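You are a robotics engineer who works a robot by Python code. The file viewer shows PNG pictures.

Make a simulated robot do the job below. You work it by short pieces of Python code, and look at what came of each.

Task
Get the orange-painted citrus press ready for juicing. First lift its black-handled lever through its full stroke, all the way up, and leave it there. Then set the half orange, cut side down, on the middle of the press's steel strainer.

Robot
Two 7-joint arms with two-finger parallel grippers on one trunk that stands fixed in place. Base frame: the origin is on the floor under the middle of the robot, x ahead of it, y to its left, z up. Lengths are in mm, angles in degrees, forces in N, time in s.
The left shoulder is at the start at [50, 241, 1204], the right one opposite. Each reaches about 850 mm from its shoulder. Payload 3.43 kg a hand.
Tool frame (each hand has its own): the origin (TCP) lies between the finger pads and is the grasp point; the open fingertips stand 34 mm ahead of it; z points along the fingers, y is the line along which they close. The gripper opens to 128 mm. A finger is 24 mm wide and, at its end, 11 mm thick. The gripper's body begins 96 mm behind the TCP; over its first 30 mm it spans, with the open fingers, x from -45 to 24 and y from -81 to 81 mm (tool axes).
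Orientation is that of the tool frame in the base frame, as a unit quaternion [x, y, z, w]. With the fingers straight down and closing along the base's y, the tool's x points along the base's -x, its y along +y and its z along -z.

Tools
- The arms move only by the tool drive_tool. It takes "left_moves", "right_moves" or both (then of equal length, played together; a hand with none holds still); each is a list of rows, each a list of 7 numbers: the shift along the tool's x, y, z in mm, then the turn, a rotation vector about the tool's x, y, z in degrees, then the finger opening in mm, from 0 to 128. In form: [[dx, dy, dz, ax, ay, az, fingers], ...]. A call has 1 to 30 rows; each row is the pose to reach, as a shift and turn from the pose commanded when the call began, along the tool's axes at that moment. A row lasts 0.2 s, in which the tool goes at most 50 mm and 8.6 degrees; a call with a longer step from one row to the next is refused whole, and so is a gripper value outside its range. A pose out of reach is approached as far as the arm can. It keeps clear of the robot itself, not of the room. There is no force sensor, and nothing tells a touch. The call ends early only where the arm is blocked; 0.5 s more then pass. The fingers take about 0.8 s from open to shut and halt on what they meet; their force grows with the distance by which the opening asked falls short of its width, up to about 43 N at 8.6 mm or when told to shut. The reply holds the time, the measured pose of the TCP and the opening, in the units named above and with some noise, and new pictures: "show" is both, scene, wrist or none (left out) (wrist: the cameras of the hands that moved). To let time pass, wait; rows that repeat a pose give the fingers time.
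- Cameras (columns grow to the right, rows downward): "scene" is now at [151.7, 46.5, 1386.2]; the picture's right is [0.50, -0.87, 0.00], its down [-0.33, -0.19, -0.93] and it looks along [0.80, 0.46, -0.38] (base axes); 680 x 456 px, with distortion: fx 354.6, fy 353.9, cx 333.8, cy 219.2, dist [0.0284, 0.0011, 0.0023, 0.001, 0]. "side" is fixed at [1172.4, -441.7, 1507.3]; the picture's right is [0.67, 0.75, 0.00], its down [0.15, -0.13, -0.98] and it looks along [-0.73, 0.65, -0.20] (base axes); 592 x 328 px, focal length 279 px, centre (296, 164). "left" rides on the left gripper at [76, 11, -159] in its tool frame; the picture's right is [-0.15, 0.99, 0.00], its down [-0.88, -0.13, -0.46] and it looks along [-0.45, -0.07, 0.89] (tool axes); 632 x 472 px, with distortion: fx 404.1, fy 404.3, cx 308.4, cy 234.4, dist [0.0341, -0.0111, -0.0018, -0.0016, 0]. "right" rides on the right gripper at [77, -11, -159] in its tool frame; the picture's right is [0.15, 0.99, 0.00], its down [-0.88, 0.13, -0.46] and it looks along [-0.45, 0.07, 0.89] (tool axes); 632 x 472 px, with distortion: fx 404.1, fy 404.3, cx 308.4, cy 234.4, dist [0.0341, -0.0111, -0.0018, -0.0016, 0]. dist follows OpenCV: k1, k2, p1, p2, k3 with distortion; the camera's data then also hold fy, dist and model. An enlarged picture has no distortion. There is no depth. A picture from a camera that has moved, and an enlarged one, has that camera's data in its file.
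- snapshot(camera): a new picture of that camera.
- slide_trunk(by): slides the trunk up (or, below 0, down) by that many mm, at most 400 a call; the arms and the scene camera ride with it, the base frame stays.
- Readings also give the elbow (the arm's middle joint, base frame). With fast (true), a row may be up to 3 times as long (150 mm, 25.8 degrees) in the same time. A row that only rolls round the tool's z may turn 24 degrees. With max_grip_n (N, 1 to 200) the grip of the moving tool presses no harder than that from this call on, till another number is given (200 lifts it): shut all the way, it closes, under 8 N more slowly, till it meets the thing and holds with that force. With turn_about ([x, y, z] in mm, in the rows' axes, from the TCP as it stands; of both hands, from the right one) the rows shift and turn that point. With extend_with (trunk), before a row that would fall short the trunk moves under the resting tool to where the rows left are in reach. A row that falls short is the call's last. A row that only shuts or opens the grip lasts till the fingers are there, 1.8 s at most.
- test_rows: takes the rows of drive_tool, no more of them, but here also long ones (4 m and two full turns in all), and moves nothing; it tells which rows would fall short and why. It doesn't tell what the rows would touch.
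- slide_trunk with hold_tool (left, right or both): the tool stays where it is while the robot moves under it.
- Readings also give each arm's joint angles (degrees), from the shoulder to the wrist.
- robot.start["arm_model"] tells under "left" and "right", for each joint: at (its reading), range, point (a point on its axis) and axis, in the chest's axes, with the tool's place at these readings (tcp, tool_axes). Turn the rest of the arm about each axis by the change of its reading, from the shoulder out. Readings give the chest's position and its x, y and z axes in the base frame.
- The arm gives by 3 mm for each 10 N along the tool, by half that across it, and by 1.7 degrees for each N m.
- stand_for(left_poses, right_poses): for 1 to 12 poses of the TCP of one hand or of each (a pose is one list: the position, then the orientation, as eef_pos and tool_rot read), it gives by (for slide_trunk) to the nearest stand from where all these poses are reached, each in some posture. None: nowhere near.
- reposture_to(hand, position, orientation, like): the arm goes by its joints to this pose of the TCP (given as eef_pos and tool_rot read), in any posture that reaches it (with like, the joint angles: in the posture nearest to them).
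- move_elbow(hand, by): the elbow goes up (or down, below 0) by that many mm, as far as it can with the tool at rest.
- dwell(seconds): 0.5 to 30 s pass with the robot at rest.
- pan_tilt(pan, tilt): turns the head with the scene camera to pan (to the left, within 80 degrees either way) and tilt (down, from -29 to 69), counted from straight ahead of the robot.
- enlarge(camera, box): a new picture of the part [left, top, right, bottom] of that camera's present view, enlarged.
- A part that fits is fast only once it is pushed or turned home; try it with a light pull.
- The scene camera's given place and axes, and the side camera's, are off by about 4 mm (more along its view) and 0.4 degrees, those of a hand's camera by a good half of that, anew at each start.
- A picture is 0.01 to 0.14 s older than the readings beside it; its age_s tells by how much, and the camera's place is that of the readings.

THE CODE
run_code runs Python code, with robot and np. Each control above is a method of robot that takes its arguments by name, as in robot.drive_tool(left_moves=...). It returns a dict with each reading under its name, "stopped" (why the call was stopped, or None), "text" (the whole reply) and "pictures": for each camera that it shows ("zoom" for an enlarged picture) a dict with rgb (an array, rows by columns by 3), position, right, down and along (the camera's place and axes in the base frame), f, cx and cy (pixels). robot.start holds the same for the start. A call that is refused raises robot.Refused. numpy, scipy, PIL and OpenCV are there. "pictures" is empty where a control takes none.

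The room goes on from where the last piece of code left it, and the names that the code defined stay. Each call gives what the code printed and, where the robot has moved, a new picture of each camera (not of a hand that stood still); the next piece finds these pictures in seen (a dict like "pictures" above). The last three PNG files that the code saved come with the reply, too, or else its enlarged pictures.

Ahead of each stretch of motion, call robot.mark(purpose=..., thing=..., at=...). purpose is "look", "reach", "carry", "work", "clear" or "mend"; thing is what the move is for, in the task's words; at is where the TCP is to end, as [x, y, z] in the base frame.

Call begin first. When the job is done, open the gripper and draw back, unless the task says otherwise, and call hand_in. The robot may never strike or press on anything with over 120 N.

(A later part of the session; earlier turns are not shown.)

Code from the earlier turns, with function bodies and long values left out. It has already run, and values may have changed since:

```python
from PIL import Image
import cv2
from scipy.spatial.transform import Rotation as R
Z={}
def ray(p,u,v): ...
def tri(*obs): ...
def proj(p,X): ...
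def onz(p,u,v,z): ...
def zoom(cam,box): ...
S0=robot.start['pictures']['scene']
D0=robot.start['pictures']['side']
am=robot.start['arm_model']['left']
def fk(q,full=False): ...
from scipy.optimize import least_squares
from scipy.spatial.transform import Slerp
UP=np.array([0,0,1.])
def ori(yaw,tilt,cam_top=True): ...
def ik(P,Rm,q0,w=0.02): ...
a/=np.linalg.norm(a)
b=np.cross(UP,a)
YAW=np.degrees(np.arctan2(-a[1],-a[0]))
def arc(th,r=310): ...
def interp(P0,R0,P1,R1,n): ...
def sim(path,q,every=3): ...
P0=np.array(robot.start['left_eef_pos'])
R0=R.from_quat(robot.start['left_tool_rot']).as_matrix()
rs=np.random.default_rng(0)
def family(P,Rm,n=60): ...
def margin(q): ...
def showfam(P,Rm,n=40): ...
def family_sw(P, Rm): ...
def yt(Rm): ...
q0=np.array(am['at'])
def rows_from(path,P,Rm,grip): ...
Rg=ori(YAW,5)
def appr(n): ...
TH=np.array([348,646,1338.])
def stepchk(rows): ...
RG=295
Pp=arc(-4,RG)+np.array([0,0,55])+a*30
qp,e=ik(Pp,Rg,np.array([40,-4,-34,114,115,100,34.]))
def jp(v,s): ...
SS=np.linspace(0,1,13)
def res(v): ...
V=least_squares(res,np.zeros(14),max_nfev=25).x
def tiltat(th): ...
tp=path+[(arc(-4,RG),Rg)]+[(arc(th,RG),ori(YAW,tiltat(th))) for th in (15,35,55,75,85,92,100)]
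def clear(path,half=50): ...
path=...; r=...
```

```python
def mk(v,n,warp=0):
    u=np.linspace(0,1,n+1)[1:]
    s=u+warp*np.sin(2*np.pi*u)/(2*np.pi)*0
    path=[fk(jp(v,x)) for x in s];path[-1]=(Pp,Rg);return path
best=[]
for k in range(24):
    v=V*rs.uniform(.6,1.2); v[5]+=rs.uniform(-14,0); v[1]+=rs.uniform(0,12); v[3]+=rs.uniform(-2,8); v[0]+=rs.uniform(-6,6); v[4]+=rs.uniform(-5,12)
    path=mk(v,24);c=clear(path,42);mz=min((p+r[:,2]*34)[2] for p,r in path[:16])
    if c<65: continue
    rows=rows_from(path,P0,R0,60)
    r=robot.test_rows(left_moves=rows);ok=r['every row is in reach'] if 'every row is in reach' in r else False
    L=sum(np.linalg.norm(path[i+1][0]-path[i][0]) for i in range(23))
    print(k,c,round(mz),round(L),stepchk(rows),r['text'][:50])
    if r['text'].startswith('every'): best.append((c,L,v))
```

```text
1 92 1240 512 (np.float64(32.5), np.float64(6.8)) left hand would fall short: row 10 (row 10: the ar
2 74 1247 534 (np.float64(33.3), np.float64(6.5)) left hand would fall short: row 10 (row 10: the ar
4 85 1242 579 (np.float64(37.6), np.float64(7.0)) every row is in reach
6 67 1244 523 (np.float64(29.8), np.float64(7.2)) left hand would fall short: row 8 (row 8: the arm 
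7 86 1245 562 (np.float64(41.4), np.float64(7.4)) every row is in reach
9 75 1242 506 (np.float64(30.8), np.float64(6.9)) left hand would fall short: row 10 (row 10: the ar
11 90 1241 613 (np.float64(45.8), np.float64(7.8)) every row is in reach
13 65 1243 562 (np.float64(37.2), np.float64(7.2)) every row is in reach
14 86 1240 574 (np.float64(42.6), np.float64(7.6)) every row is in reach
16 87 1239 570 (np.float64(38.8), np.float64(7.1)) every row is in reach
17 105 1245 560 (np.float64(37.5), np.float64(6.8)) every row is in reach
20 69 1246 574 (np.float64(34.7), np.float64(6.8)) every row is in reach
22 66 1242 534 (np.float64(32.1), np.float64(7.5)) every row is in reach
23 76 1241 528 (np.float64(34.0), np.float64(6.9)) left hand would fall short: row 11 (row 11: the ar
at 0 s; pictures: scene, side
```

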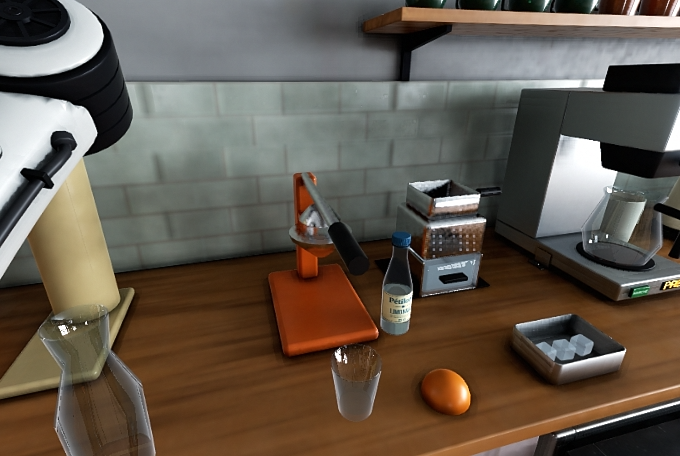

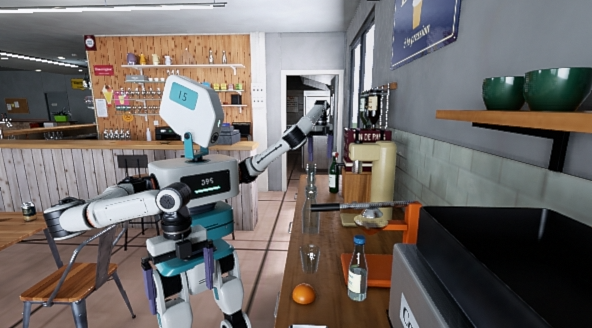

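```python
v=max(best,key=lambda x:x[0])[2]
path=mk(v,24)
grip=np.clip(128-np.arange(1,25)*14,66,128)
rows=rows_from(path,P0,R0,grip)
for p,r in path[2::3]: print(p.round(0),yt(r))
t=robot.test_rows(left_moves=rows);print(t['text'])
assert t['text'].startswith('every')
robot.mark(purpose='reach',thing='black-handled lever',at=[float(x) for x in arc(-4,RG)])
r=robot.drive_tool(left_moves=rows,show='both');print(r['text'])
CP,CR=Pp.copy(),Rg.copy()
```

```text
[ 192.  583. 1289.] (115, 73)
[ 200.  565. 1311.] (112, 55)
[ 228.  540. 1334.] (106, 37)
[ 280.  505. 1352.] (97, 21)
[ 351.  455. 1353.] (86, 9)
[ 425.  391. 1328.] (72, 2)
[ 489.  318. 1282.] (58, 1)
[ 534.  238. 1219.] (45, 5)
every row is in reach
time_s: 5.7
left_eef_pos: [535.8, 237.6, 1218.9]
left_tool_rot: [0.679, 0.285, 0.624, -0.261]
left_grip_width: 65.8
left_joint angles: [38.9, -12.0, -25.8, 114.2, 110.9, 93.2, 26.9]
left_elbow: [249.5, 168.0, 979.8]
right_eef_pos: [516.5, -240.1, 1063.6]
right_tool_rot: [0.001, 1.0, 0.0, -0.001]
right_grip_width: 128.1
right_joint angles: [95.0, 41.5, -80.0, 85.4, -87.2, 103.6, -135.3]
right_elbow: [293.1, -433.1, 1228.7]
left joints allow a turn about the tool's z of: [210.0, -40.0]
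trunk travel left (down, up): [-375.0, 26.0]
chest position: [-0.7, 0.1, 1203.8]
chest axes: [[1.0, 0.0, 0.0], [0.0, 1.0, -0.0002], [0.0, 0.0002, 1.0]]
head pan, tilt: [29.7, 22.2]
at 6 s; pictures: scene, left, side
```

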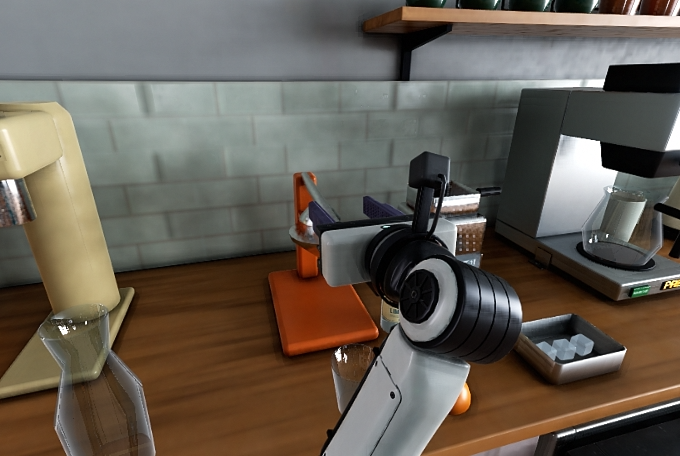

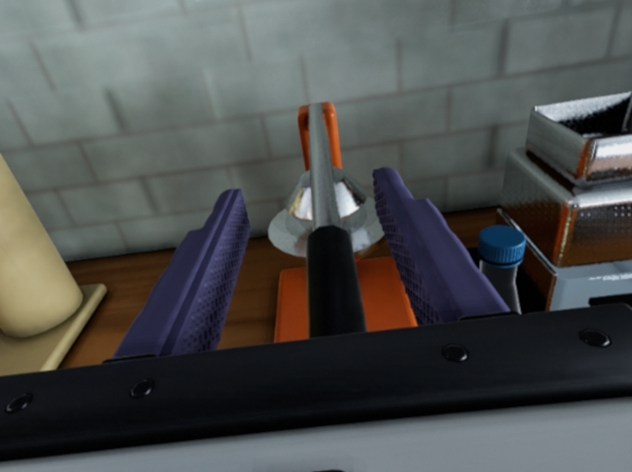

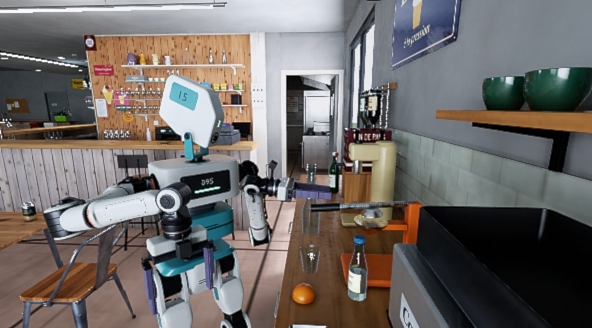

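```python
L1=seen['left']
Z['l1']=zoom('left',[220,90,420,345])
Z['d5']=zoom('side',[270,170,370,225])
print({k:v for k,v in Z['l1'].items() if k!='rgb'})
pts={'rear':[762,468,1194],'junc':[584.6,287.4,1168.5+15],'str':[660.4,366.2,1117.2],'cap':[711.6,227.8,1122.3],'grip':arc(-4,RG)}
for k,p in pts.items(): print(k,proj(Z['l1'],np.array(p)).round(1),proj(L1,np.array(p)).round(1))
Pm=np.array(r['left_eef_pos']);Rm=R.from_quat(r['left_tool_rot']).as_matrix()
for s in(-1,1):
    for x in (-12,12):
        p=Pm+Rm@np.array([x,s*33,34]);print('tip',s,x,proj(Z['d5'],p).round(1),proj(L1,p).round(1),proj(seen['scene'],p).round(1))
```

```text
{'position': array([ 436.3,  121.1, 1309.2]), 'right': array([ 0.6959, -0.7032, -0.1455]), 'down': array([-0.4638, -0.2855, -0.8387]), 'along': array([ 0.5482,  0.6511, -0.5249]), 'f': 751.7, 'cx': 294.2, 'cy': 266.8, 'age_s': 0.029}
rear [[293.4  18.6]] [[307.9 100.2]]
junc [[307.6 234.9]] [[315.6 217.3]]
str [[316.8 241.5]] [[320.6 220.8]]
cap [[633.5 263.5]] [[491.6 232.5]]
grip [[315.4 355. ]] [[319.8 281.9]]
tip -1 -12 [[348.5 145.7]] [[251.3 226.4]] [[321.9 217.7]]
tip -1 12 [[352.8 107.6]] [[241.2 184.1]] [[321.3 200.8]]
tip 1 -12 [[356.3 180.9]] [[375.1 209.6]] [[367.1 212.9]]
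tip 1 12 [[360.9 140.4]] [[371.6 165.5]] [[367.2 196.5]]
at 6 s; pictures: 045_zoom.png, 046_zoom.png
```

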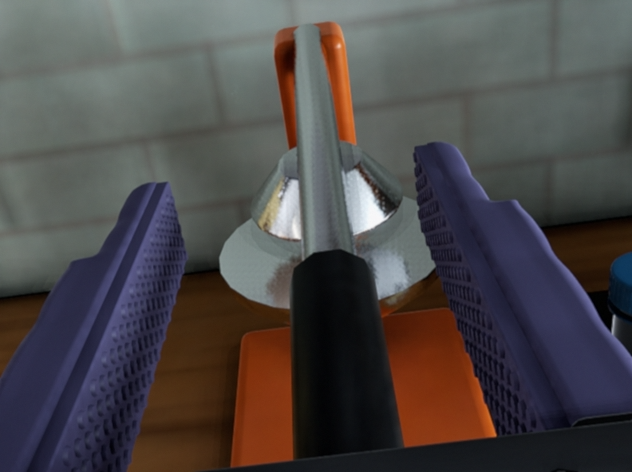

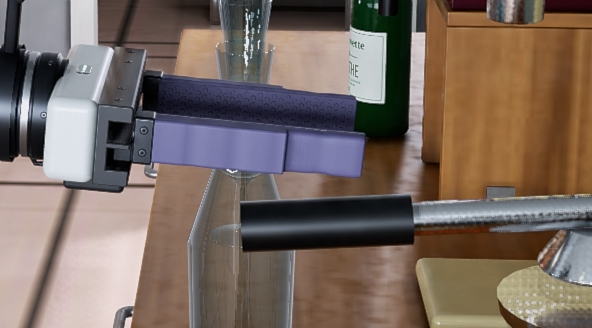

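```python
Z['s4']=zoom('scene',[290,165,410,245])
Z['l2']=zoom('left',[280,90,360,150])
Z['l3']=zoom('left',[420,190,560,295])
for s in(-1,1):
    for x in (-12,12):
        for yy in (33,44):
            p=Pm+Rm@np.array([x,s*yy,34]);print('tip',s,x,yy,proj(Z['s4'],p).round(1),proj(Z['d5'],p).round(1),proj(Z['l1'],p).round(1))
```

```text
tip -1 -12 33 [[180.9 300. ]] [[348.5 145.7]] [[188.1 251.9]]
tip -1 -12 44 [[136.4 304.7]] [[347.3 140.3]] [[150.7 257. ]]
tip -1 12 33 [[177.4 203.7]] [[352.8 107.6]] [[169.5 173.6]]
tip -1 12 44 [[132.3 207.9]] [[351.6 102.6]] [[130.2 179.2]]
tip 1 -12 33 [[437.5 272.9]] [[356.3 180.9]] [[418.1 220.7]]
tip 1 -12 44 [[478.6 268.6]] [[357.7 187.3]] [[457.4 215.4]]
tip 1 12 33 [[437.9 179.4]] [[360.9 140.4]] [[411.6 139. ]]
tip 1 12 44 [[479.6 175.5]] [[362.4 146.3]] [[452.9 133.1]]
at 6 s; pictures: 047_zoom.png, 048_zoom.png, 049_zoom.png
```

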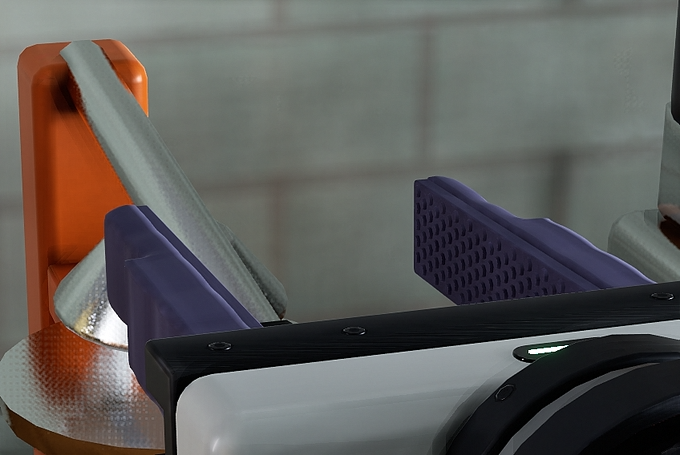

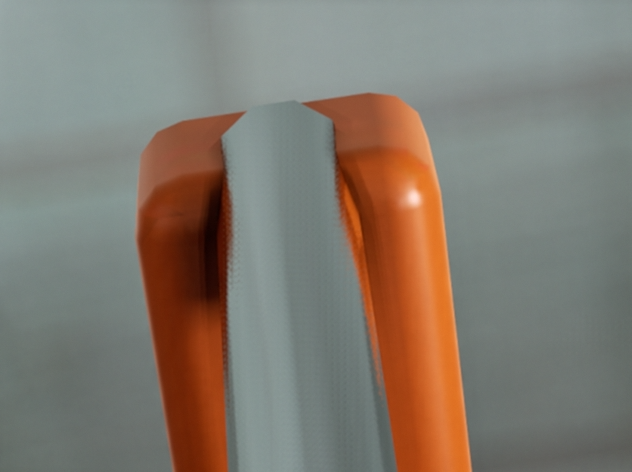

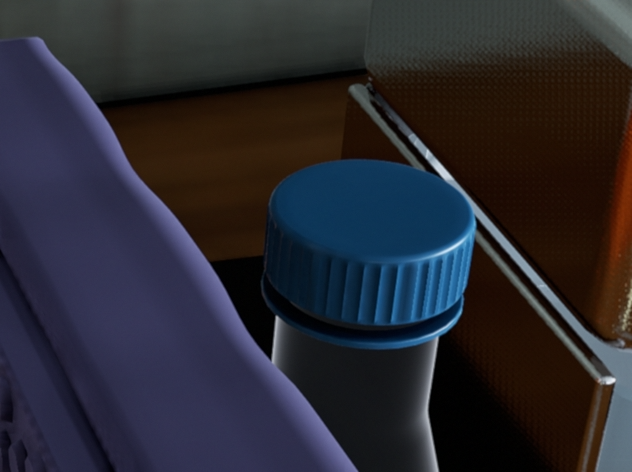

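```python
def corr(p,c):
    # c: 3 shift (cam axes), 3 rot deg (cam axes)
    A=np.stack([p['right'],p['down'],p['along']],1)
    A2=A@R.from_rotvec(np.radians(c[3:])).as_matrix()
    q=dict(p);q['position']=p['position']+A@c[:3];q['right'],q['down'],q['along']=A2.T
    return q
def T(x,y,z): return Pm+Rm@np.array([x,y,z])
known=[('S',Z['s4'],T(12,33,34),(415,180),3),('S',Z['s4'],T(-12,33,34),(415,273),3),('S',Z['s4'],T(12,-33,34),(149,205),4),
 ('D',Z['d5'],T(12,44,34),(364,137),2),('D',Z['d5'],T(-12,44,34),(361,177),2),('D',Z['d5'],T(12,-44,34),(355,95),2),
 ('L',Z['l1'],T(12,33,34),(414,146),3),('L',Z['l1'],T(-12,33,34),(419,224),3),('L',Z['l1'],T(12,-33,34),(169,181),3),('L',Z['l1'],T(-12,-33,34),(186,256),3)]
feat={'rear':[('S',Z['s3'],(205,105),3),('D',Z['d3'],(319,121),3),('L',Z['l2'],(272,102),3)],
 'cap':[('S',Z['s1'],(610,266),2),('D',Z['d1'],(115,278),2),('L',Z['l3'],(371,208),3)],
 'hend':[('S',Z['s1'],(449,383),2),('D',Z['d2'],(152,108),2)],
 'jtop':[('S',Z['s1'],(366,216),3),('D',Z['d2'],(324,76),2),('L',Z['l1'],(331,250),2)],
 'str':[('S',Z['s1'],(303,256),3),('D',Z['d1'],(183,185),3)],
 'tip':[('S',Z['s1'],(308,350),3),('D',Z['d1'],(180,268),3)],
 'orange':[('S',Z['s2'],(485,270),10),('D',Z['d0'],(165,266),4)]}
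CI={'S':0,'D':1,'L':2}
sig=np.array([[3,3,6,.35,.35,.35],[3,3,6,.35,.35,.35],[1.7,1.7,3,.25,.25,.25]])
def ba(known,feat):
    names=list(feat);X0=np.array([tri(*[(o[1],*o[2]) for o in feat[n]])[0] for n in names])
    def f(x):
        C=x[:18].reshape(3,6);X=x[18:].reshape(-1,3);out=list((C/sig).ravel())
        for c,p,P,uv,s in known: out+=list((proj(corr(p,C[CI[c]]),P)[0]-uv)/s)
        for n,P in zip(names,X):
            for c,p,uv,s in feat[n]: out+=list((proj(corr(p,C[CI[c]]),P)[0]-uv)/s)
        return np.array(out)
    s=least_squares(f,np.r_[np.zeros(18),X0.ravel()])
    cov=np.linalg.inv(s.jac.T@s.jac);sd=np.sqrt(np.diag(cov))[18:].reshape(-1,3)
    C=s.x[:18].reshape(3,6);X=dict(zip(names,s.x[18:].reshape(-1,3)))
    print(C.round(2));print('res',s.fun[18:].round(1))
    for n,d in zip(names,sd): print(n,X[n].round(1),d.round(1))
    return C,X
C,X=ba(known,feat)
```

```text
[[ 3.71 -0.54  3.15 -0.05  0.28 -0.05]
 [-0.37  1.28 -2.22 -0.22 -0.09  0.02]
 [-0.3  -1.2   1.05  0.12  0.03  0.02]]
res [-0.3 -0.2 -0.4  0.1  0.6 -0.4  0.6  0.  -0.3  0.5 -0.3 -0.6 -0.4 -0.5
  0.1  0.8  0.2 -0.6  0.7  0.6 -0.1  0.3  0.1 -0.5  0.2  0.  -0.1  0.1
 -0.1  0.1  0.  -0.1  0.1  0.2  0.3 -0.4  1.3  0.1  0.   0.6 -0.9 -0.3
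 -0.1 -0.2 -0.1  0.2 -0.2 -0.4 -0.3  0.4 -0.  -0.  -0.   0. ]
rear [ 765.   460.6 1192.6] [1.5 1.6 1. ]
cap [ 715.4  221.9 1121. ] [1.3 0.9 1. ]
hend [ 516.4  210.9 1159.9] [1.3 0.9 1. ]
jtop [ 587.1  280.4 1180.7] [1.  1.  0.9]
str [ 664.2  359.6 1115.7] [1.7 1.8 1.5]
tip [ 665.8  358.5 1063.9] [1.8 1.9 1.7]
orange [604.   96.7 926.6] [4.7 3.9 4.9]
at 6 s; pictures: none, as the robot has not moved
```

```python
H=X['rear']-UP*9
a=X['hend']-H;LEN=np.linalg.norm(a);TH0=np.degrees(np.arcsin(a[2]/LEN));a[2]=0;a/=np.linalg.norm(a);b=np.cross(UP,a)
YAW=np.degrees(np.arctan2(-a[1],-a[0]));print(H,LEN,TH0,YAW)
RG=298
def go(path,grip,show='both',test=True,**kw):
    global CP,CR
    rows=rows_from(path,CP,CR,grip)
    if test:
        t=robot.test_rows(left_moves=rows)
        if not t['text'].startswith('every'): print(t['text']);raise RuntimeError('short')
    r=robot.drive_tool(left_moves=rows,show=show,**kw)
    CP,CR=path[-1][0].copy(),path[-1][1].copy()
    Pm=np.array(r['left_eef_pos']);Rm=R.from_quat(r['left_tool_rot']).as_matrix()
    print('t',r['time_s'],'stopped',r['stopped'],'P',Pm,'err(tool)',(CR.T@(Pm-CP)).round(1),'rot',np.degrees(R.from_matrix(CR.T@Rm).as_rotvec()).round(1),'grip',r['left_grip_width'],'q',r['left_joint angles'],'elb',r['left_elbow'])
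    return r
Pg=arc(TH0,RG);Rg=ori(YAW,3)
path=[]
for s,sl in [(.15,.4),(.45,.85),(.75,1),(.94,1),(1,1)]:
    d=Pg-CP;lat=b*(d@b)
    path.append((CP+(d-lat)*s+lat*sl,Slerp([0,1],R.from_matrix([CR,Rg]))(s).as_matrix()))
path.append((Pg,Rg))
robot.mark(purpose='reach',thing='black-handled lever',at=[float(x) for x in Pg])
r=go(path,[66,62,56,50,46,0],max_grip_n=15)
Z['d6']=zoom('side',[270,170,440,265])
```

```text
[ 764.99873955  460.57614407 1183.59453288] 353.1457891935359 -3.8535570790583287 45.12625312190755
t 8.9 stopped None P [ 557.1  251.7 1164.8] err(tool) [1.4 0.  2.6] rot [-0.1  0.1 -0.1] grip 29.9 q [31.3, -6.6, -25.6, 111.7, 112.1, 86.4, 37.5] elb [225.4, 196.4, 952.4]
at 9 s; pictures: scene, left, side, 052_zoom.png
```

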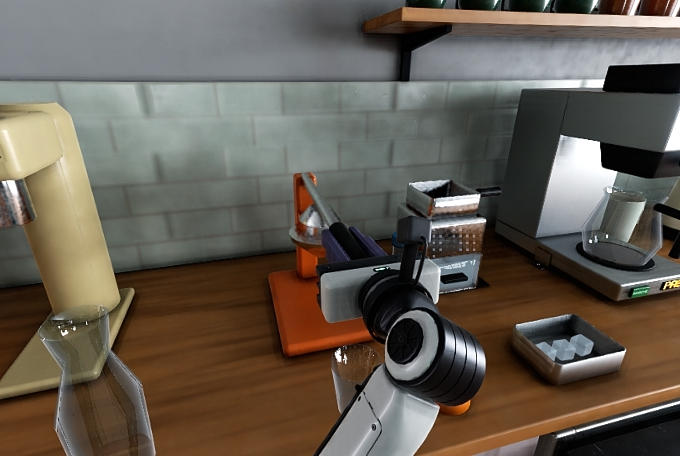

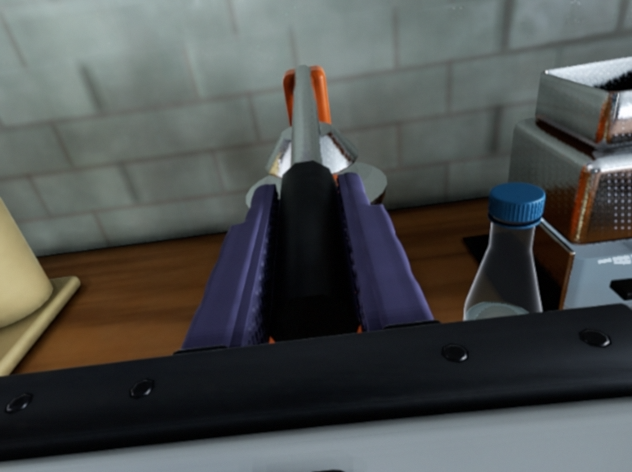

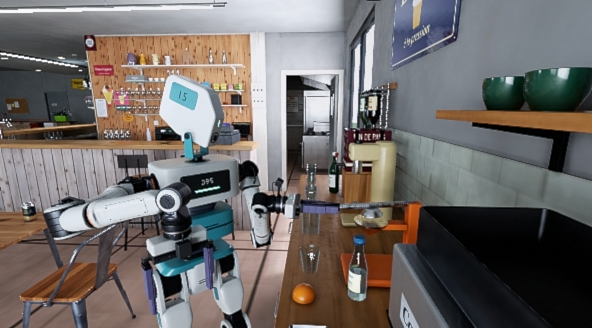

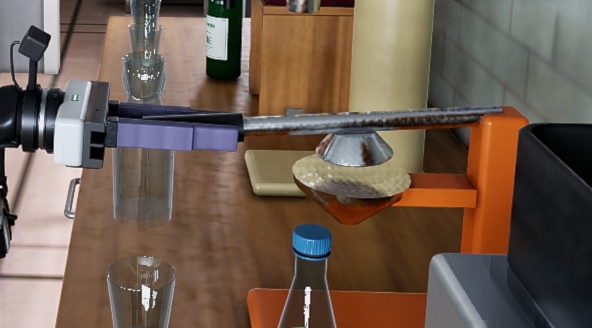

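```python
def tiltat(th): return 3-max(0,th-25)/65*24
def lev(ths): return [(arc(th,RG),ori(YAW,tiltat(th))) for th in ths]
robot.mark(purpose='work',thing='black-handled lever',at=[float(x) for x in arc(45,RG)])
r=go(lev([-2.5,0,4,9,14,19,24,29,34,38.5,42.5,45]),0)
def sidezoom(box=[300,100,480,260]):
    z=zoom('side',box);z=corr(z,C[1]);return z
def overlay(z,th,name):
    im=np.ascontiguousarray(z['rgb']).copy()
    for rr in (0,100,200,251,RG,353):
        u,v=proj(z,arc(th,rr))[0];cv2.circle(im,(int(round(u)),int(round(v))),2,(0,255,0),-1)
    Image.fromarray(im).resize((im.shape[1]*2,im.shape[0]*2),Image.LANCZOS).save(name)
zs=sidezoom([300,120,460,240]);overlay(zs,45,'a.png')
```

```text
t 11.7 stopped None P [ 611.9  306.1 1402.4] err(tool) [ 8.6  0.5 -6.1] rot [-0.   0.1 -0.3] grip 29.9 q [68.1, -6.4, -11.8, 93.4, 123.8, 82.4, 20.5] elb [342.6, 201.3, 1107.4]
at 12 s; pictures: scene, left, side, a.png
```

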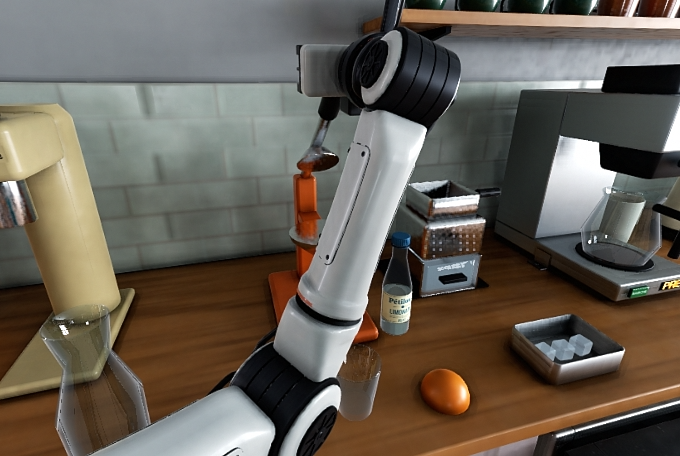

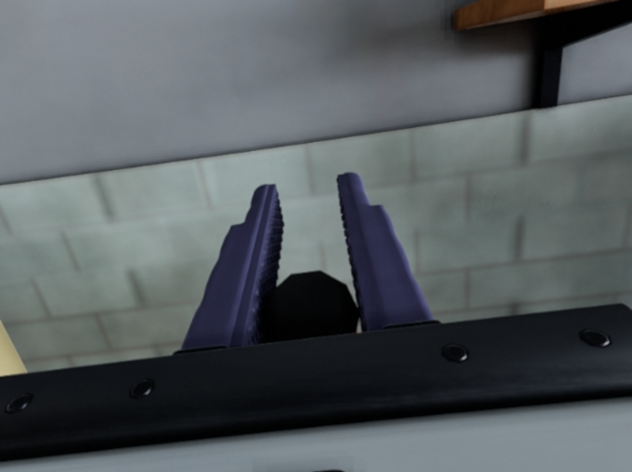

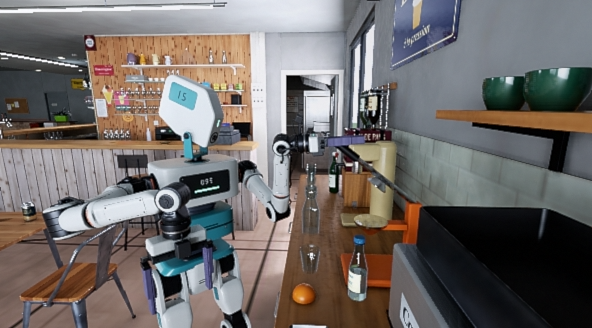

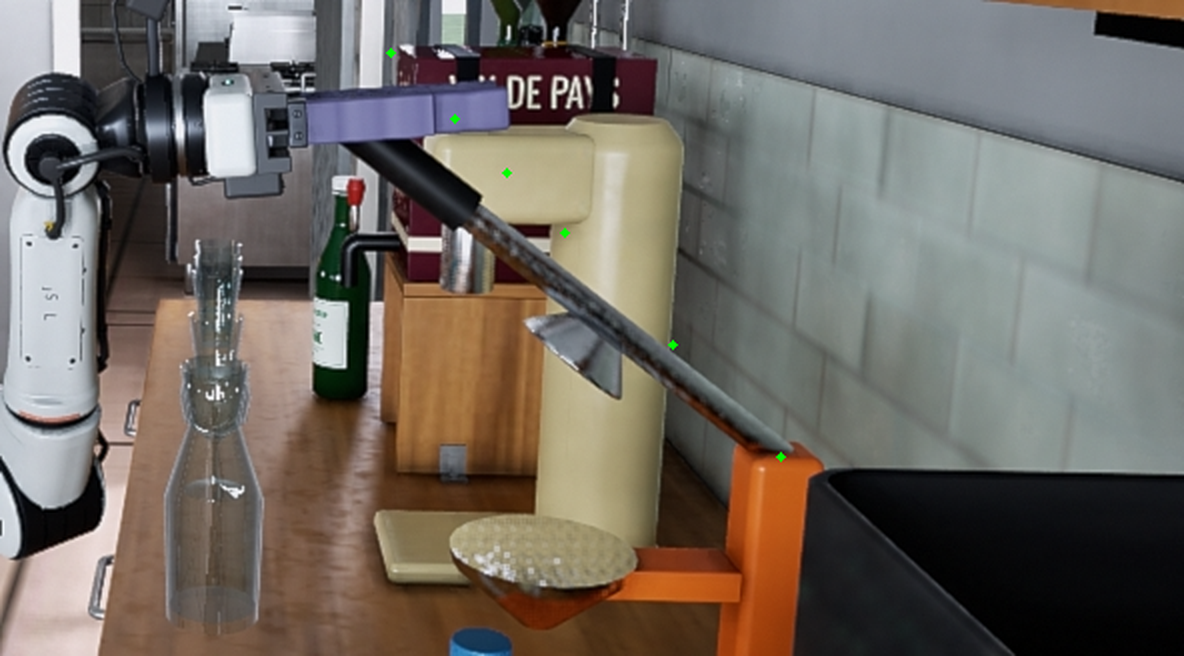

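```python
Z['l4']=zoom('left',[230,230,390,350])
Pm=np.array(r['left_eef_pos']);Rm=R.from_quat(r['left_tool_rot']).as_matrix()
def planept(z,u,v):
    o,d=ray(z,u,v);t=((H-o)@b)/(d@b);p=o+d*t-H
    return round(float(np.hypot(p@a,p[2])),1),round(float(np.degrees(np.arctan2(p[2],p@a))),1)
print('junction',planept(zs,472/2,216/2),'rod',planept(zs,560/2,283/2),planept(zs,720/2,408/2))
for th in (34,35,36): print(th,(Rm.T@(arc(th,353)-Pm)).round(1),proj(corr(Z['l4'],C[2]),arc(th,353)).round(0))
print(r['text'])
print('strainer now',proj(zs,X['str'])*2)
```

```text
junction (247.7, 37.4) rod (178.6, 37.6) (49.6, 37.9)
34 [-15.5  -0.5 -76.6] [[331. 663.]]
35 [-10.7  -0.5 -72.7] [[322. 573.]]
36 [ -6.   -0.5 -68.8] [[312. 485.]]
time_s: 11.7
left_eef_pos: [611.9, 306.1, 1402.4]
left_tool_rot: [0.627, 0.262, 0.679, -0.28]
left_grip_width: 29.9
left_joint angles: [68.1, -6.4, -11.8, 93.4, 123.8, 82.4, 20.5]
left_elbow: [342.6, 201.3, 1107.4]
right_eef_pos: [514.8, -241.3, 1064.2]
right_tool_rot: [0.001, 1.0, 0.0, 0.0]
right_grip_width: 128.1
right_joint angles: [94.9, 41.5, -80.0, 85.5, -87.3, 103.4, -135.3]
right_elbow: [295.7, -430.1, 1229.0]
left joints allow a turn about the tool's z of: [220.0, -80.0]
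trunk travel left (down, up): [-375.0, 26.0]
chest position: [-2.2, -0.4, 1204.0]
chest axes: [[1.0, 0.0, 0.0017], [0.0, 1.0, 0.0014], [-0.0017, -0.0014, 1.0]]
head pan, tilt: [29.7, 22.2]
strainer now [[542.77672795 552.95356361]]
at 12 s; pictures: 058_zoom.png
```

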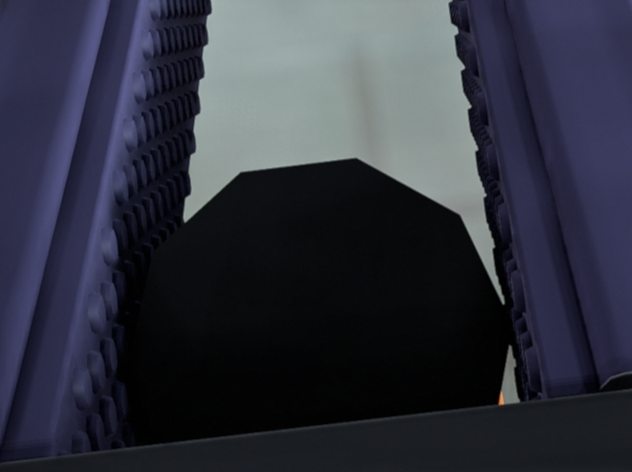

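```python
THc=37.5;RC=344
Qc=Rm.T@(arc(THc,RC)-Pm);Qc[1]=0;print(Qc)
def tilt2(th): return -4.4-max(0,th-55)/25*14
def rad2(th): return RC-6-min(1,max(0,th-40)/20)*10
def lev2(ths):
    out=[]
    for th in ths:
        Rr=ori(YAW,tilt2(th));out.append((arc(th,rad2(th))-Rr@Qc,Rr))
    return out
path=lev2([39.5,43,47,51,54,55])
robot.mark(purpose='work',thing='black-handled lever',at=[float(x) for x in path[-1][0]])
r=go(path,0,max_grip_n=10)
def overlay(z,th,name):
    im=np.ascontiguousarray(z['rgb']).copy()
    for p in [arc(th,rr) for rr in (0,100,200,251,353)]+[X['str'],X['tip']]:
        u,v=proj(z,p)[0];cv2.circle(im,(int(round(u)),int(round(v))),1,(0,255,0),-1)
    Image.fromarray(im).resize((im.shape[1]*2,im.shape[0]*2),Image.LANCZOS).save(name)
zs=sidezoom([300,100,460,240]);overlay(zs,55,'a.png')
```

```text
[ -5.06158632   0.         -55.98548567]
t 13.3 stopped None P [ 666.7  361.1 1469.4] err(tool) [ 6.2  0.5 -5.3] rot [ 0.3  0.  -0.2] grip 30.0 q [83.9, -1.8, -6.2, 71.4, 129.4, 73.8, 23.1] elb [359.8, 229.9, 1187.8]
at 13 s; pictures: scene, left, side, a.png
```

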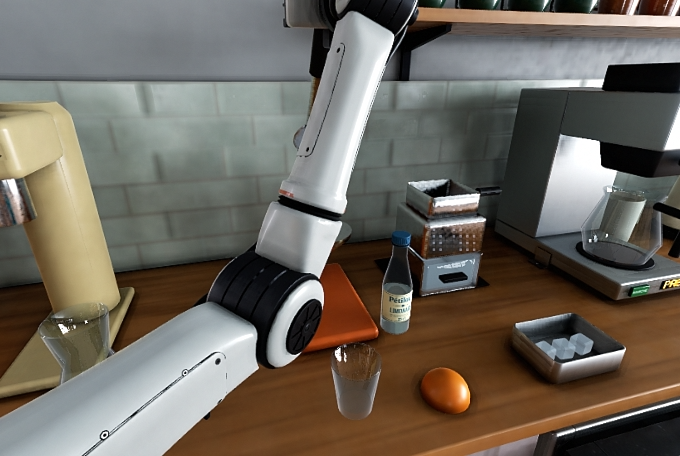

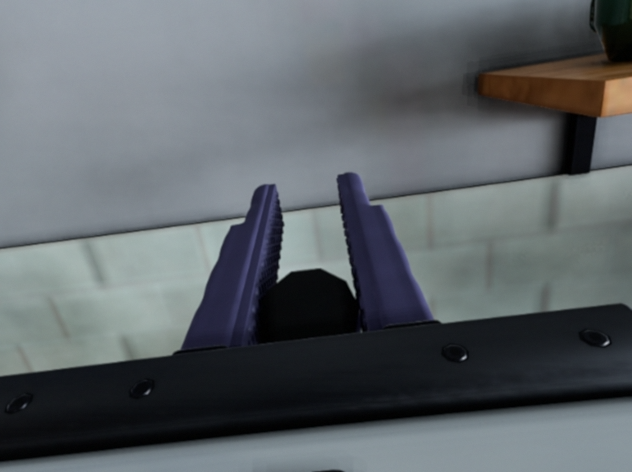

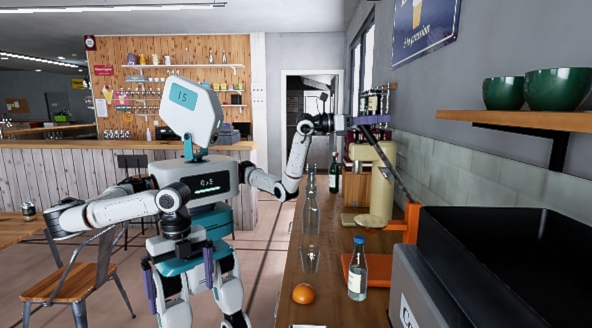

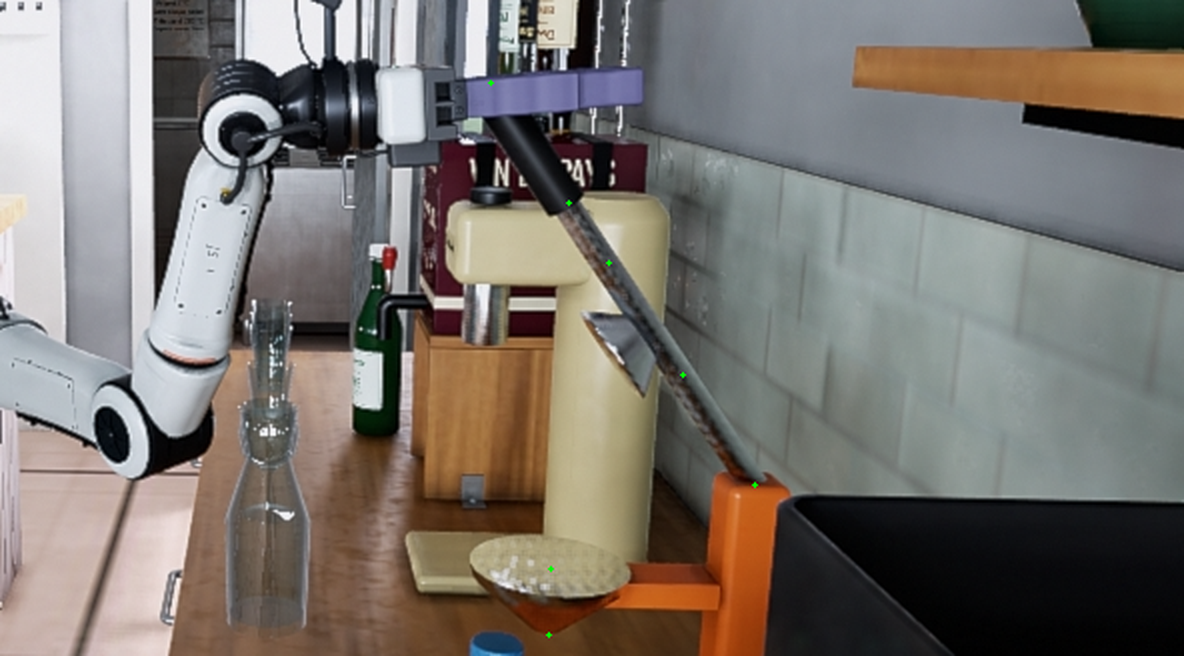

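```python
def rad2(th): return 333
def tilt2(th): return -4.4-max(0,th-55)/25*18
def handle_top(img):
    g=img[200:345,298:322].astype(float).mean((1,2));return 200+int(np.argmax(g<45))
def press_shift(z,zref):
    A=cv2.cvtColor(zref['rgb'],cv2.COLOR_RGB2GRAY).astype(np.float32);B=cv2.cvtColor(z['rgb'],cv2.COLOR_RGB2GRAY).astype(np.float32)
    t=A[262:320,228:385];m=cv2.matchTemplate(B[250:328,216:397],t,cv2.TM_CCOEFF_NORMED);_,mx,_,loc=cv2.minMaxLoc(m)
    return loc[0]-12,loc[1]-12,round(mx,2)
zref=zs;h0=handle_top(r['pictures']['left']['rgb']);print(h0)
def devs(r,th):
    e=np.array(r['left_eef_pos'])-CP;t=np.radians(th)
    return float(e@(a*np.cos(t)+UP*np.sin(t))),float(e@(-a*np.sin(t)+UP*np.cos(t)))
print(devs(r,55))
th=55
robot.mark(purpose='work',thing='black-handled lever',at=[float(x) for x in lev2([76])[0][0]])
for nxt in (61,66,71,76):
    r=go(lev2([th+(nxt-th)*.55,nxt]),0);th=nxt
    zs=sidezoom([300,100,460,240]);dr,dt=devs(r,th);h=handle_top(r['pictures']['left']['rgb']);ps=press_shift(zs,zref)
    print(th,'dev r,t',round(dr,1),round(dt,1),'handle row',h,'press',ps)
    if dt<-4.5 or h-h0>10 or max(abs(ps[0]),abs(ps[1]))>1: break
overlay(zs,th,'a.png')
```

```text
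271
(7.97469629207022, -1.3923042631989828)
t 14.0 stopped None P [ 688.1  382.7 1493.3] err(tool) [ 5.3  0.4 -1.8] rot [ 0.3 -0.   0. ] grip 30.0 q [87.2, 0.7, -6.1, 63.5, 128.8, 66.0, 26.9] elb [359.9, 244.8, 1206.2]
61 dev r,t 5.6 0.2 handle row 272 press (0, 0, 1.0)
t 14.8 stopped None P [ 707.4  400.3 1509.8] err(tool) [ 5.3  1.7 -0.4] rot [ 0.1 -0.  -0.1] grip 30.1 q [90.0, 2.8, -6.3, 56.2, 127.6, 59.0, 31.2] elb [356.2, 257.1, 1220.5]
66 dev r,t 5.3 0.7 handle row 273 press (0, 0, 1.0)
t 15.6 stopped None P [ 722.1  418.1 1522.6] err(tool) [ 5.  -0.4 -3.2] rot [ 0.2 -0.4 -0.1] grip 29.9 q [93.7, 4.8, -7.2, 46.9, 124.5, 52.1, 37.6] elb [356.4, 261.8, 1237.7]
71 dev r,t 5.1 -2.9 handle row 275 press (0, 0, 1.0)
t 16.4 stopped None P [ 741.9  436.6 1534.2] err(tool) [ 5.1  0.5 -2.2] rot [ 0.2 -0.3 -0.1] grip 29.9 q [99.1, 6.8, -9.8, 33.7, 118.6, 44.3, 48.9] elb [349.1, 273.6, 1269.4]
76 dev r,t 4.8 -2.7 handle row 278 press (0, 0, 1.0)
at 16 s; pictures: scene, left, side, a.png
```

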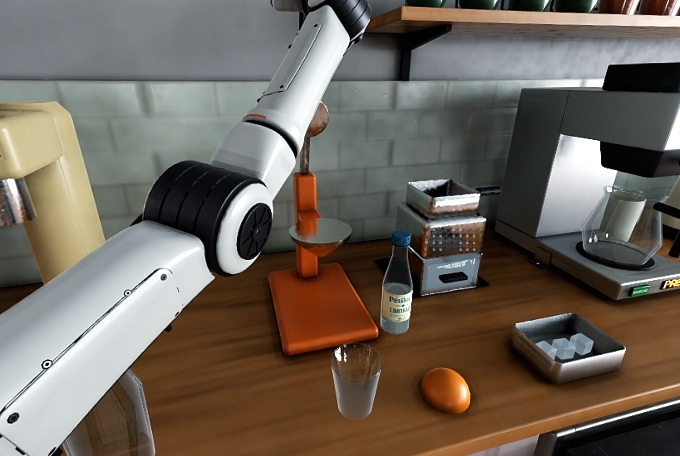

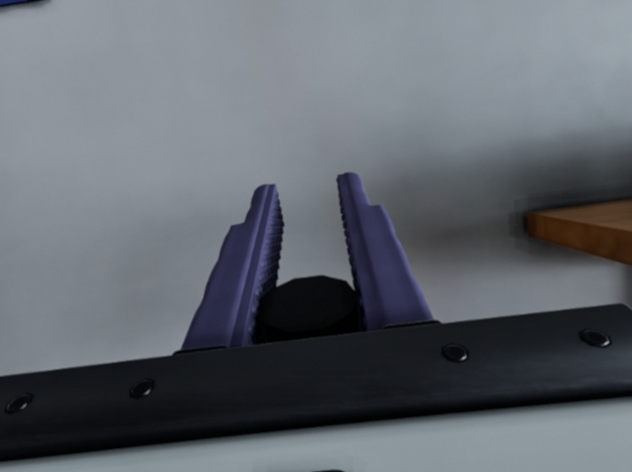

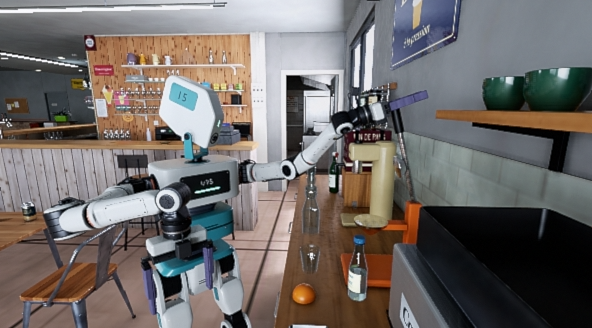

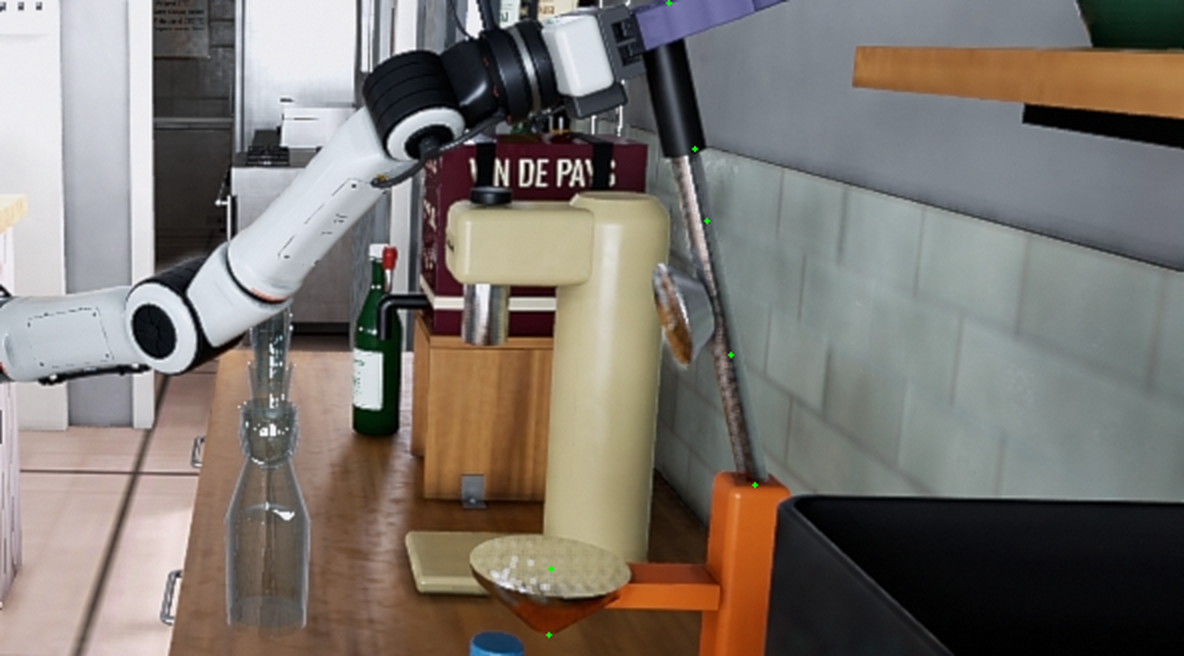

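```python
def dvec(th): return a*np.cos(np.radians(th))+UP*np.sin(np.radians(th))
def ori_l(yaw,tilt,th):
    z=ori(yaw,tilt)[:,2];d=dvec(th);x=d-z*(d@z);x/=np.linalg.norm(x)
    return np.stack([x,np.cross(z,x),z],1)
def pose_l(th,yaw,tilt,rad,Q):
    Rr=ori_l(yaw,tilt,th);return (arc(th,rad)-Rr@Q,Rr)
path=[pose_l(78,40,-21,334,Qc),pose_l(80,35,-22,334,Qc),pose_l(81.5,31,-23,334,Qc)]
qq=sim(path,r['left_joint angles'],1)
robot.mark(purpose='work',thing='black-handled lever',at=[float(x) for x in path[-1][0]])
r=go(path,0);th=81.5
zs=sidezoom([300,100,460,240]);print(devs(r,th),handle_top(r['pictures']['left']['rgb']),press_shift(zs,zref))
zs2=sidezoom([330,70,470,230]);overlay(zs2,th,'a.png')
```

```text
0 [ 755.  444. 1535.] [ 97.   9.  -9.  35. 123.  38.  46.] elb [ 351.  286. 1263.] wr [ 586.  302. 1451.] err 0.0
1 [ 765.  448. 1538.] [ 98.  10.  -8.  34. 128.  31.  43.] elb [ 349.  295. 1266.] wr [ 586.  322. 1450.] err 0.0
2 [ 773.  451. 1540.] [ 99.  12.  -7.  32. 132.  26.  41.] elb [ 347.  302. 1270.] wr [ 587.  339. 1448.] err 0.0
t 17.6 stopped None P [ 771.3  447.  1545.3] err(tool) [ 5.8  2.4 -1.1] rot [0.6 0.  0.2] grip 30.1 q [100.4, 10.8, -6.2, 29.5, 128.4, 25.9, 42.5] elb [346.3, 296.3, 1275.2]
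(5.354447939327098, -3.062790442832006) 284 (0, 0, 1.0)
at 18 s; pictures: scene, left, side, a.png
```

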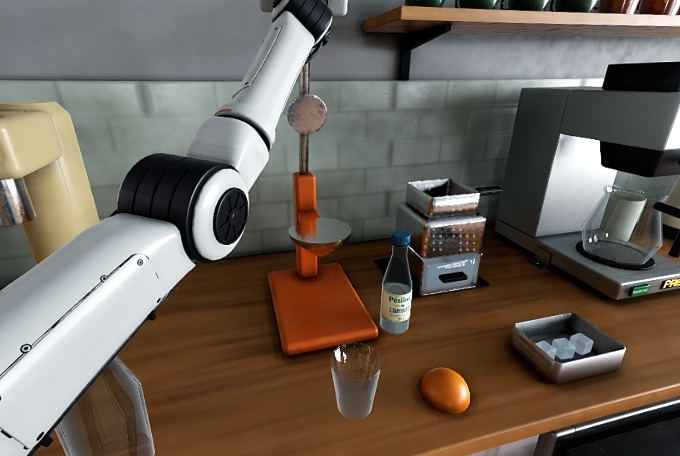

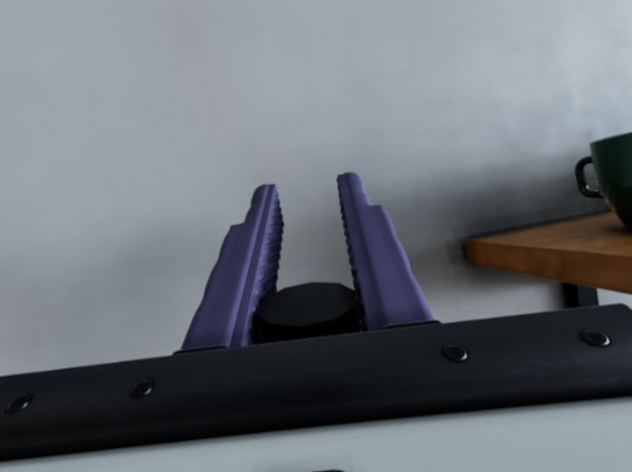

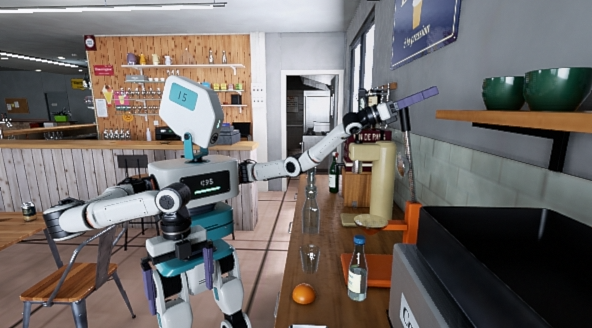

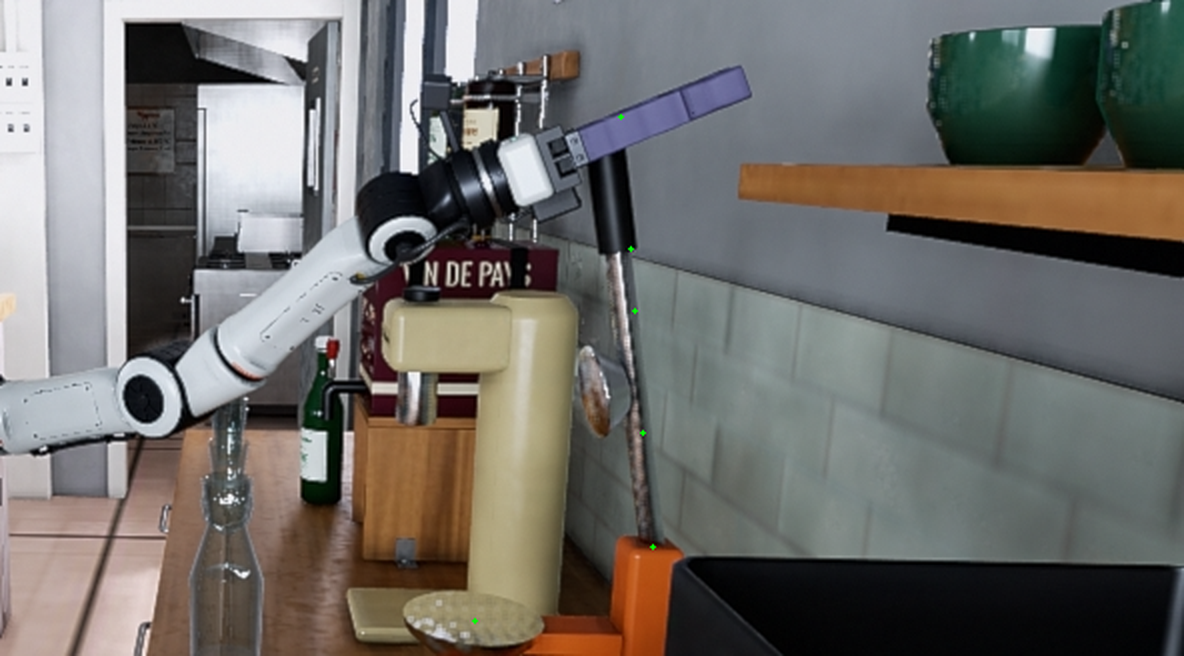

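```python
def lever_angle(th_guess,save=None):
    c=proj(D0,arc(th_guess,270))[0]
    z=corr(zoom('side',[int(c[0]-45),int(c[1]-25),int(c[0]+45),int(c[1]+25)]),C[1])
    g=z['rgb'].astype(float).max(2);out=[]
    ths=np.arange(th_guess-12,th_guess+12,.05)
    from scipy.ndimage import map_coordinates
    for rr in (258,264,270):
        uv=proj(z,np.array([arc(t,rr) for t in ths]));val=map_coordinates(g,[uv[:,1],uv[:,0]],order=1)
        dark=val<np.percentile(val,60)*0.6;idx=np.where(dark)[0]
        if len(idx): out.append((round(ths[idx[0]],2),round(ths[idx[-1]],2),round((ths[idx[0]]+ths[idx[-1]])/2,2)))
    return out,z
o,z=lever_angle(79);print(o)
print('junction',planept(zs2,616/2,253/2))
S1=corr(S0,C[0])
for uv in [(150,270),(230,259),(380,240)]:
    p=onz(S1,*uv,910);print('wall',p,(p-H)@a)
print('shelf corner', tri((S1,403,8),(corr(D0,C[1]),436,111)))
Pm=np.array(r['left_eef_pos']);Rm=R.from_quat(r['left_tool_rot']).as_matrix()
print([(Rm.T@(arc(78.7,rr)-Pm)).round(1) for rr in (353,300,251)])
```

```text
[(np.float64(67.0), np.float64(82.65), np.float64(74.82)), (np.float64(67.0), np.float64(82.6), np.float64(74.8)), (np.float64(68.2), np.float64(82.5), np.float64(75.35))]
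junction (248.2, 79.0)
wall [628.7 860.3 910. ] -187.10442766556648
wall [773.9 722.5 910. ] -191.89605389111972
wall [1093.6  407.9  910. ] -194.51396682626475
shelf corner (array([ 870. ,  303.6, 1496.4]), [0.5, 0.5])
[array([ 11.4,   0.8, -66.4]), array([-40.4,   0.2, -77.4]), array([-88.4,  -0.3, -87.7])]
at 18 s; pictures: 081_zoom.png
```

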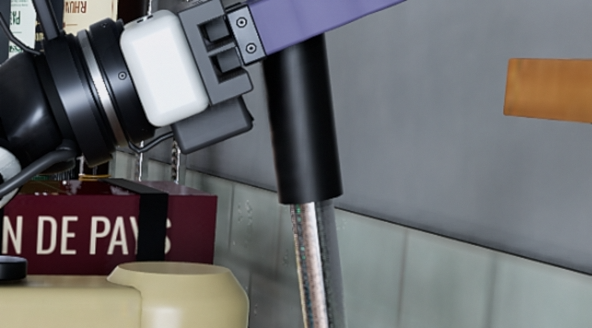

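```python
THn=79.2
Q2=np.array([0,0,10.]);R2=274
Qs=Rm.T@(arc(THn,340)-Pm);Qs[1]=0
path=[(CP.copy(),CR.copy())]
for s in (.12,.4,.7,.92,1):
    path.append(pose_l(THn,31+(23-31)*s,-23+(-17+23)*s,340+(R2-340)*s,Qs+(Q2-Qs)*min(1,s*1.05)))
path.append(path[-1])
qq=sim(path,r['left_joint angles'],1)
robot.mark(purpose='mend',thing='black-handled lever',at=[float(x) for x in path[-1][0]])
r=go(path,[50,50,50,50,48,44,0],max_grip_n=10)
zs2=sidezoom([330,70,470,230]);overlay(zs2,THn,'a.png')
```

```text
0 [ 773.  451. 1540.] [ 99.  11.  -6.  32. 131.  25.  40.] elb [ 348.  301. 1270.] wr [ 587.  339. 1448.] err 0.0
1 [ 766.  442. 1533.] [ 94.  12.  -6.  40. 139.  29.  32.] elb [ 351.  302. 1247.] wr [ 577.  333. 1443.] err 0.0
2 [ 752.  434. 1505.] [ 86.  14.  -7.  56. 151.  36.  23.] elb [ 352.  313. 1202.] wr [ 556.  331. 1422.] err 0.0
3 [ 735.  426. 1476.] [ 79.  16.  -7.  68. 159.  41.  18.] elb [ 347.  324. 1164.] wr [ 533.  330. 1400.] err 0.0
4 [ 722.  421. 1456.] [ 74.  17.  -7.  75. 164.  45.  16.] elb [ 340.  333. 1141.] wr [ 515.  330. 1385.] err 0.0
5 [ 720.  420. 1450.] [ 73.  13.  -0.  77. 164.  44.   9.] elb [ 344.  314. 1133.] wr [ 512.  332. 1381.] err 0.0
6 [ 720.  420. 1450.] [ 73.  13.  -0.  77. 164.  44.   9.] elb [ 344.  313. 1133.] wr [ 512.  332. 1381.] err 0.0
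t 21.3 stopped None P [ 720.9  420.6 1450.5] err(tool) [0.4 0.2 1.1] rot [-0.   0.1  0.1] grip 29.9 q [73.4, 13.5, -0.6, 75.8, 164.1, 44.2, 8.7] elb [344.2, 311.0, 1128.6]
at 21 s; pictures: scene, left, side, a.png
```

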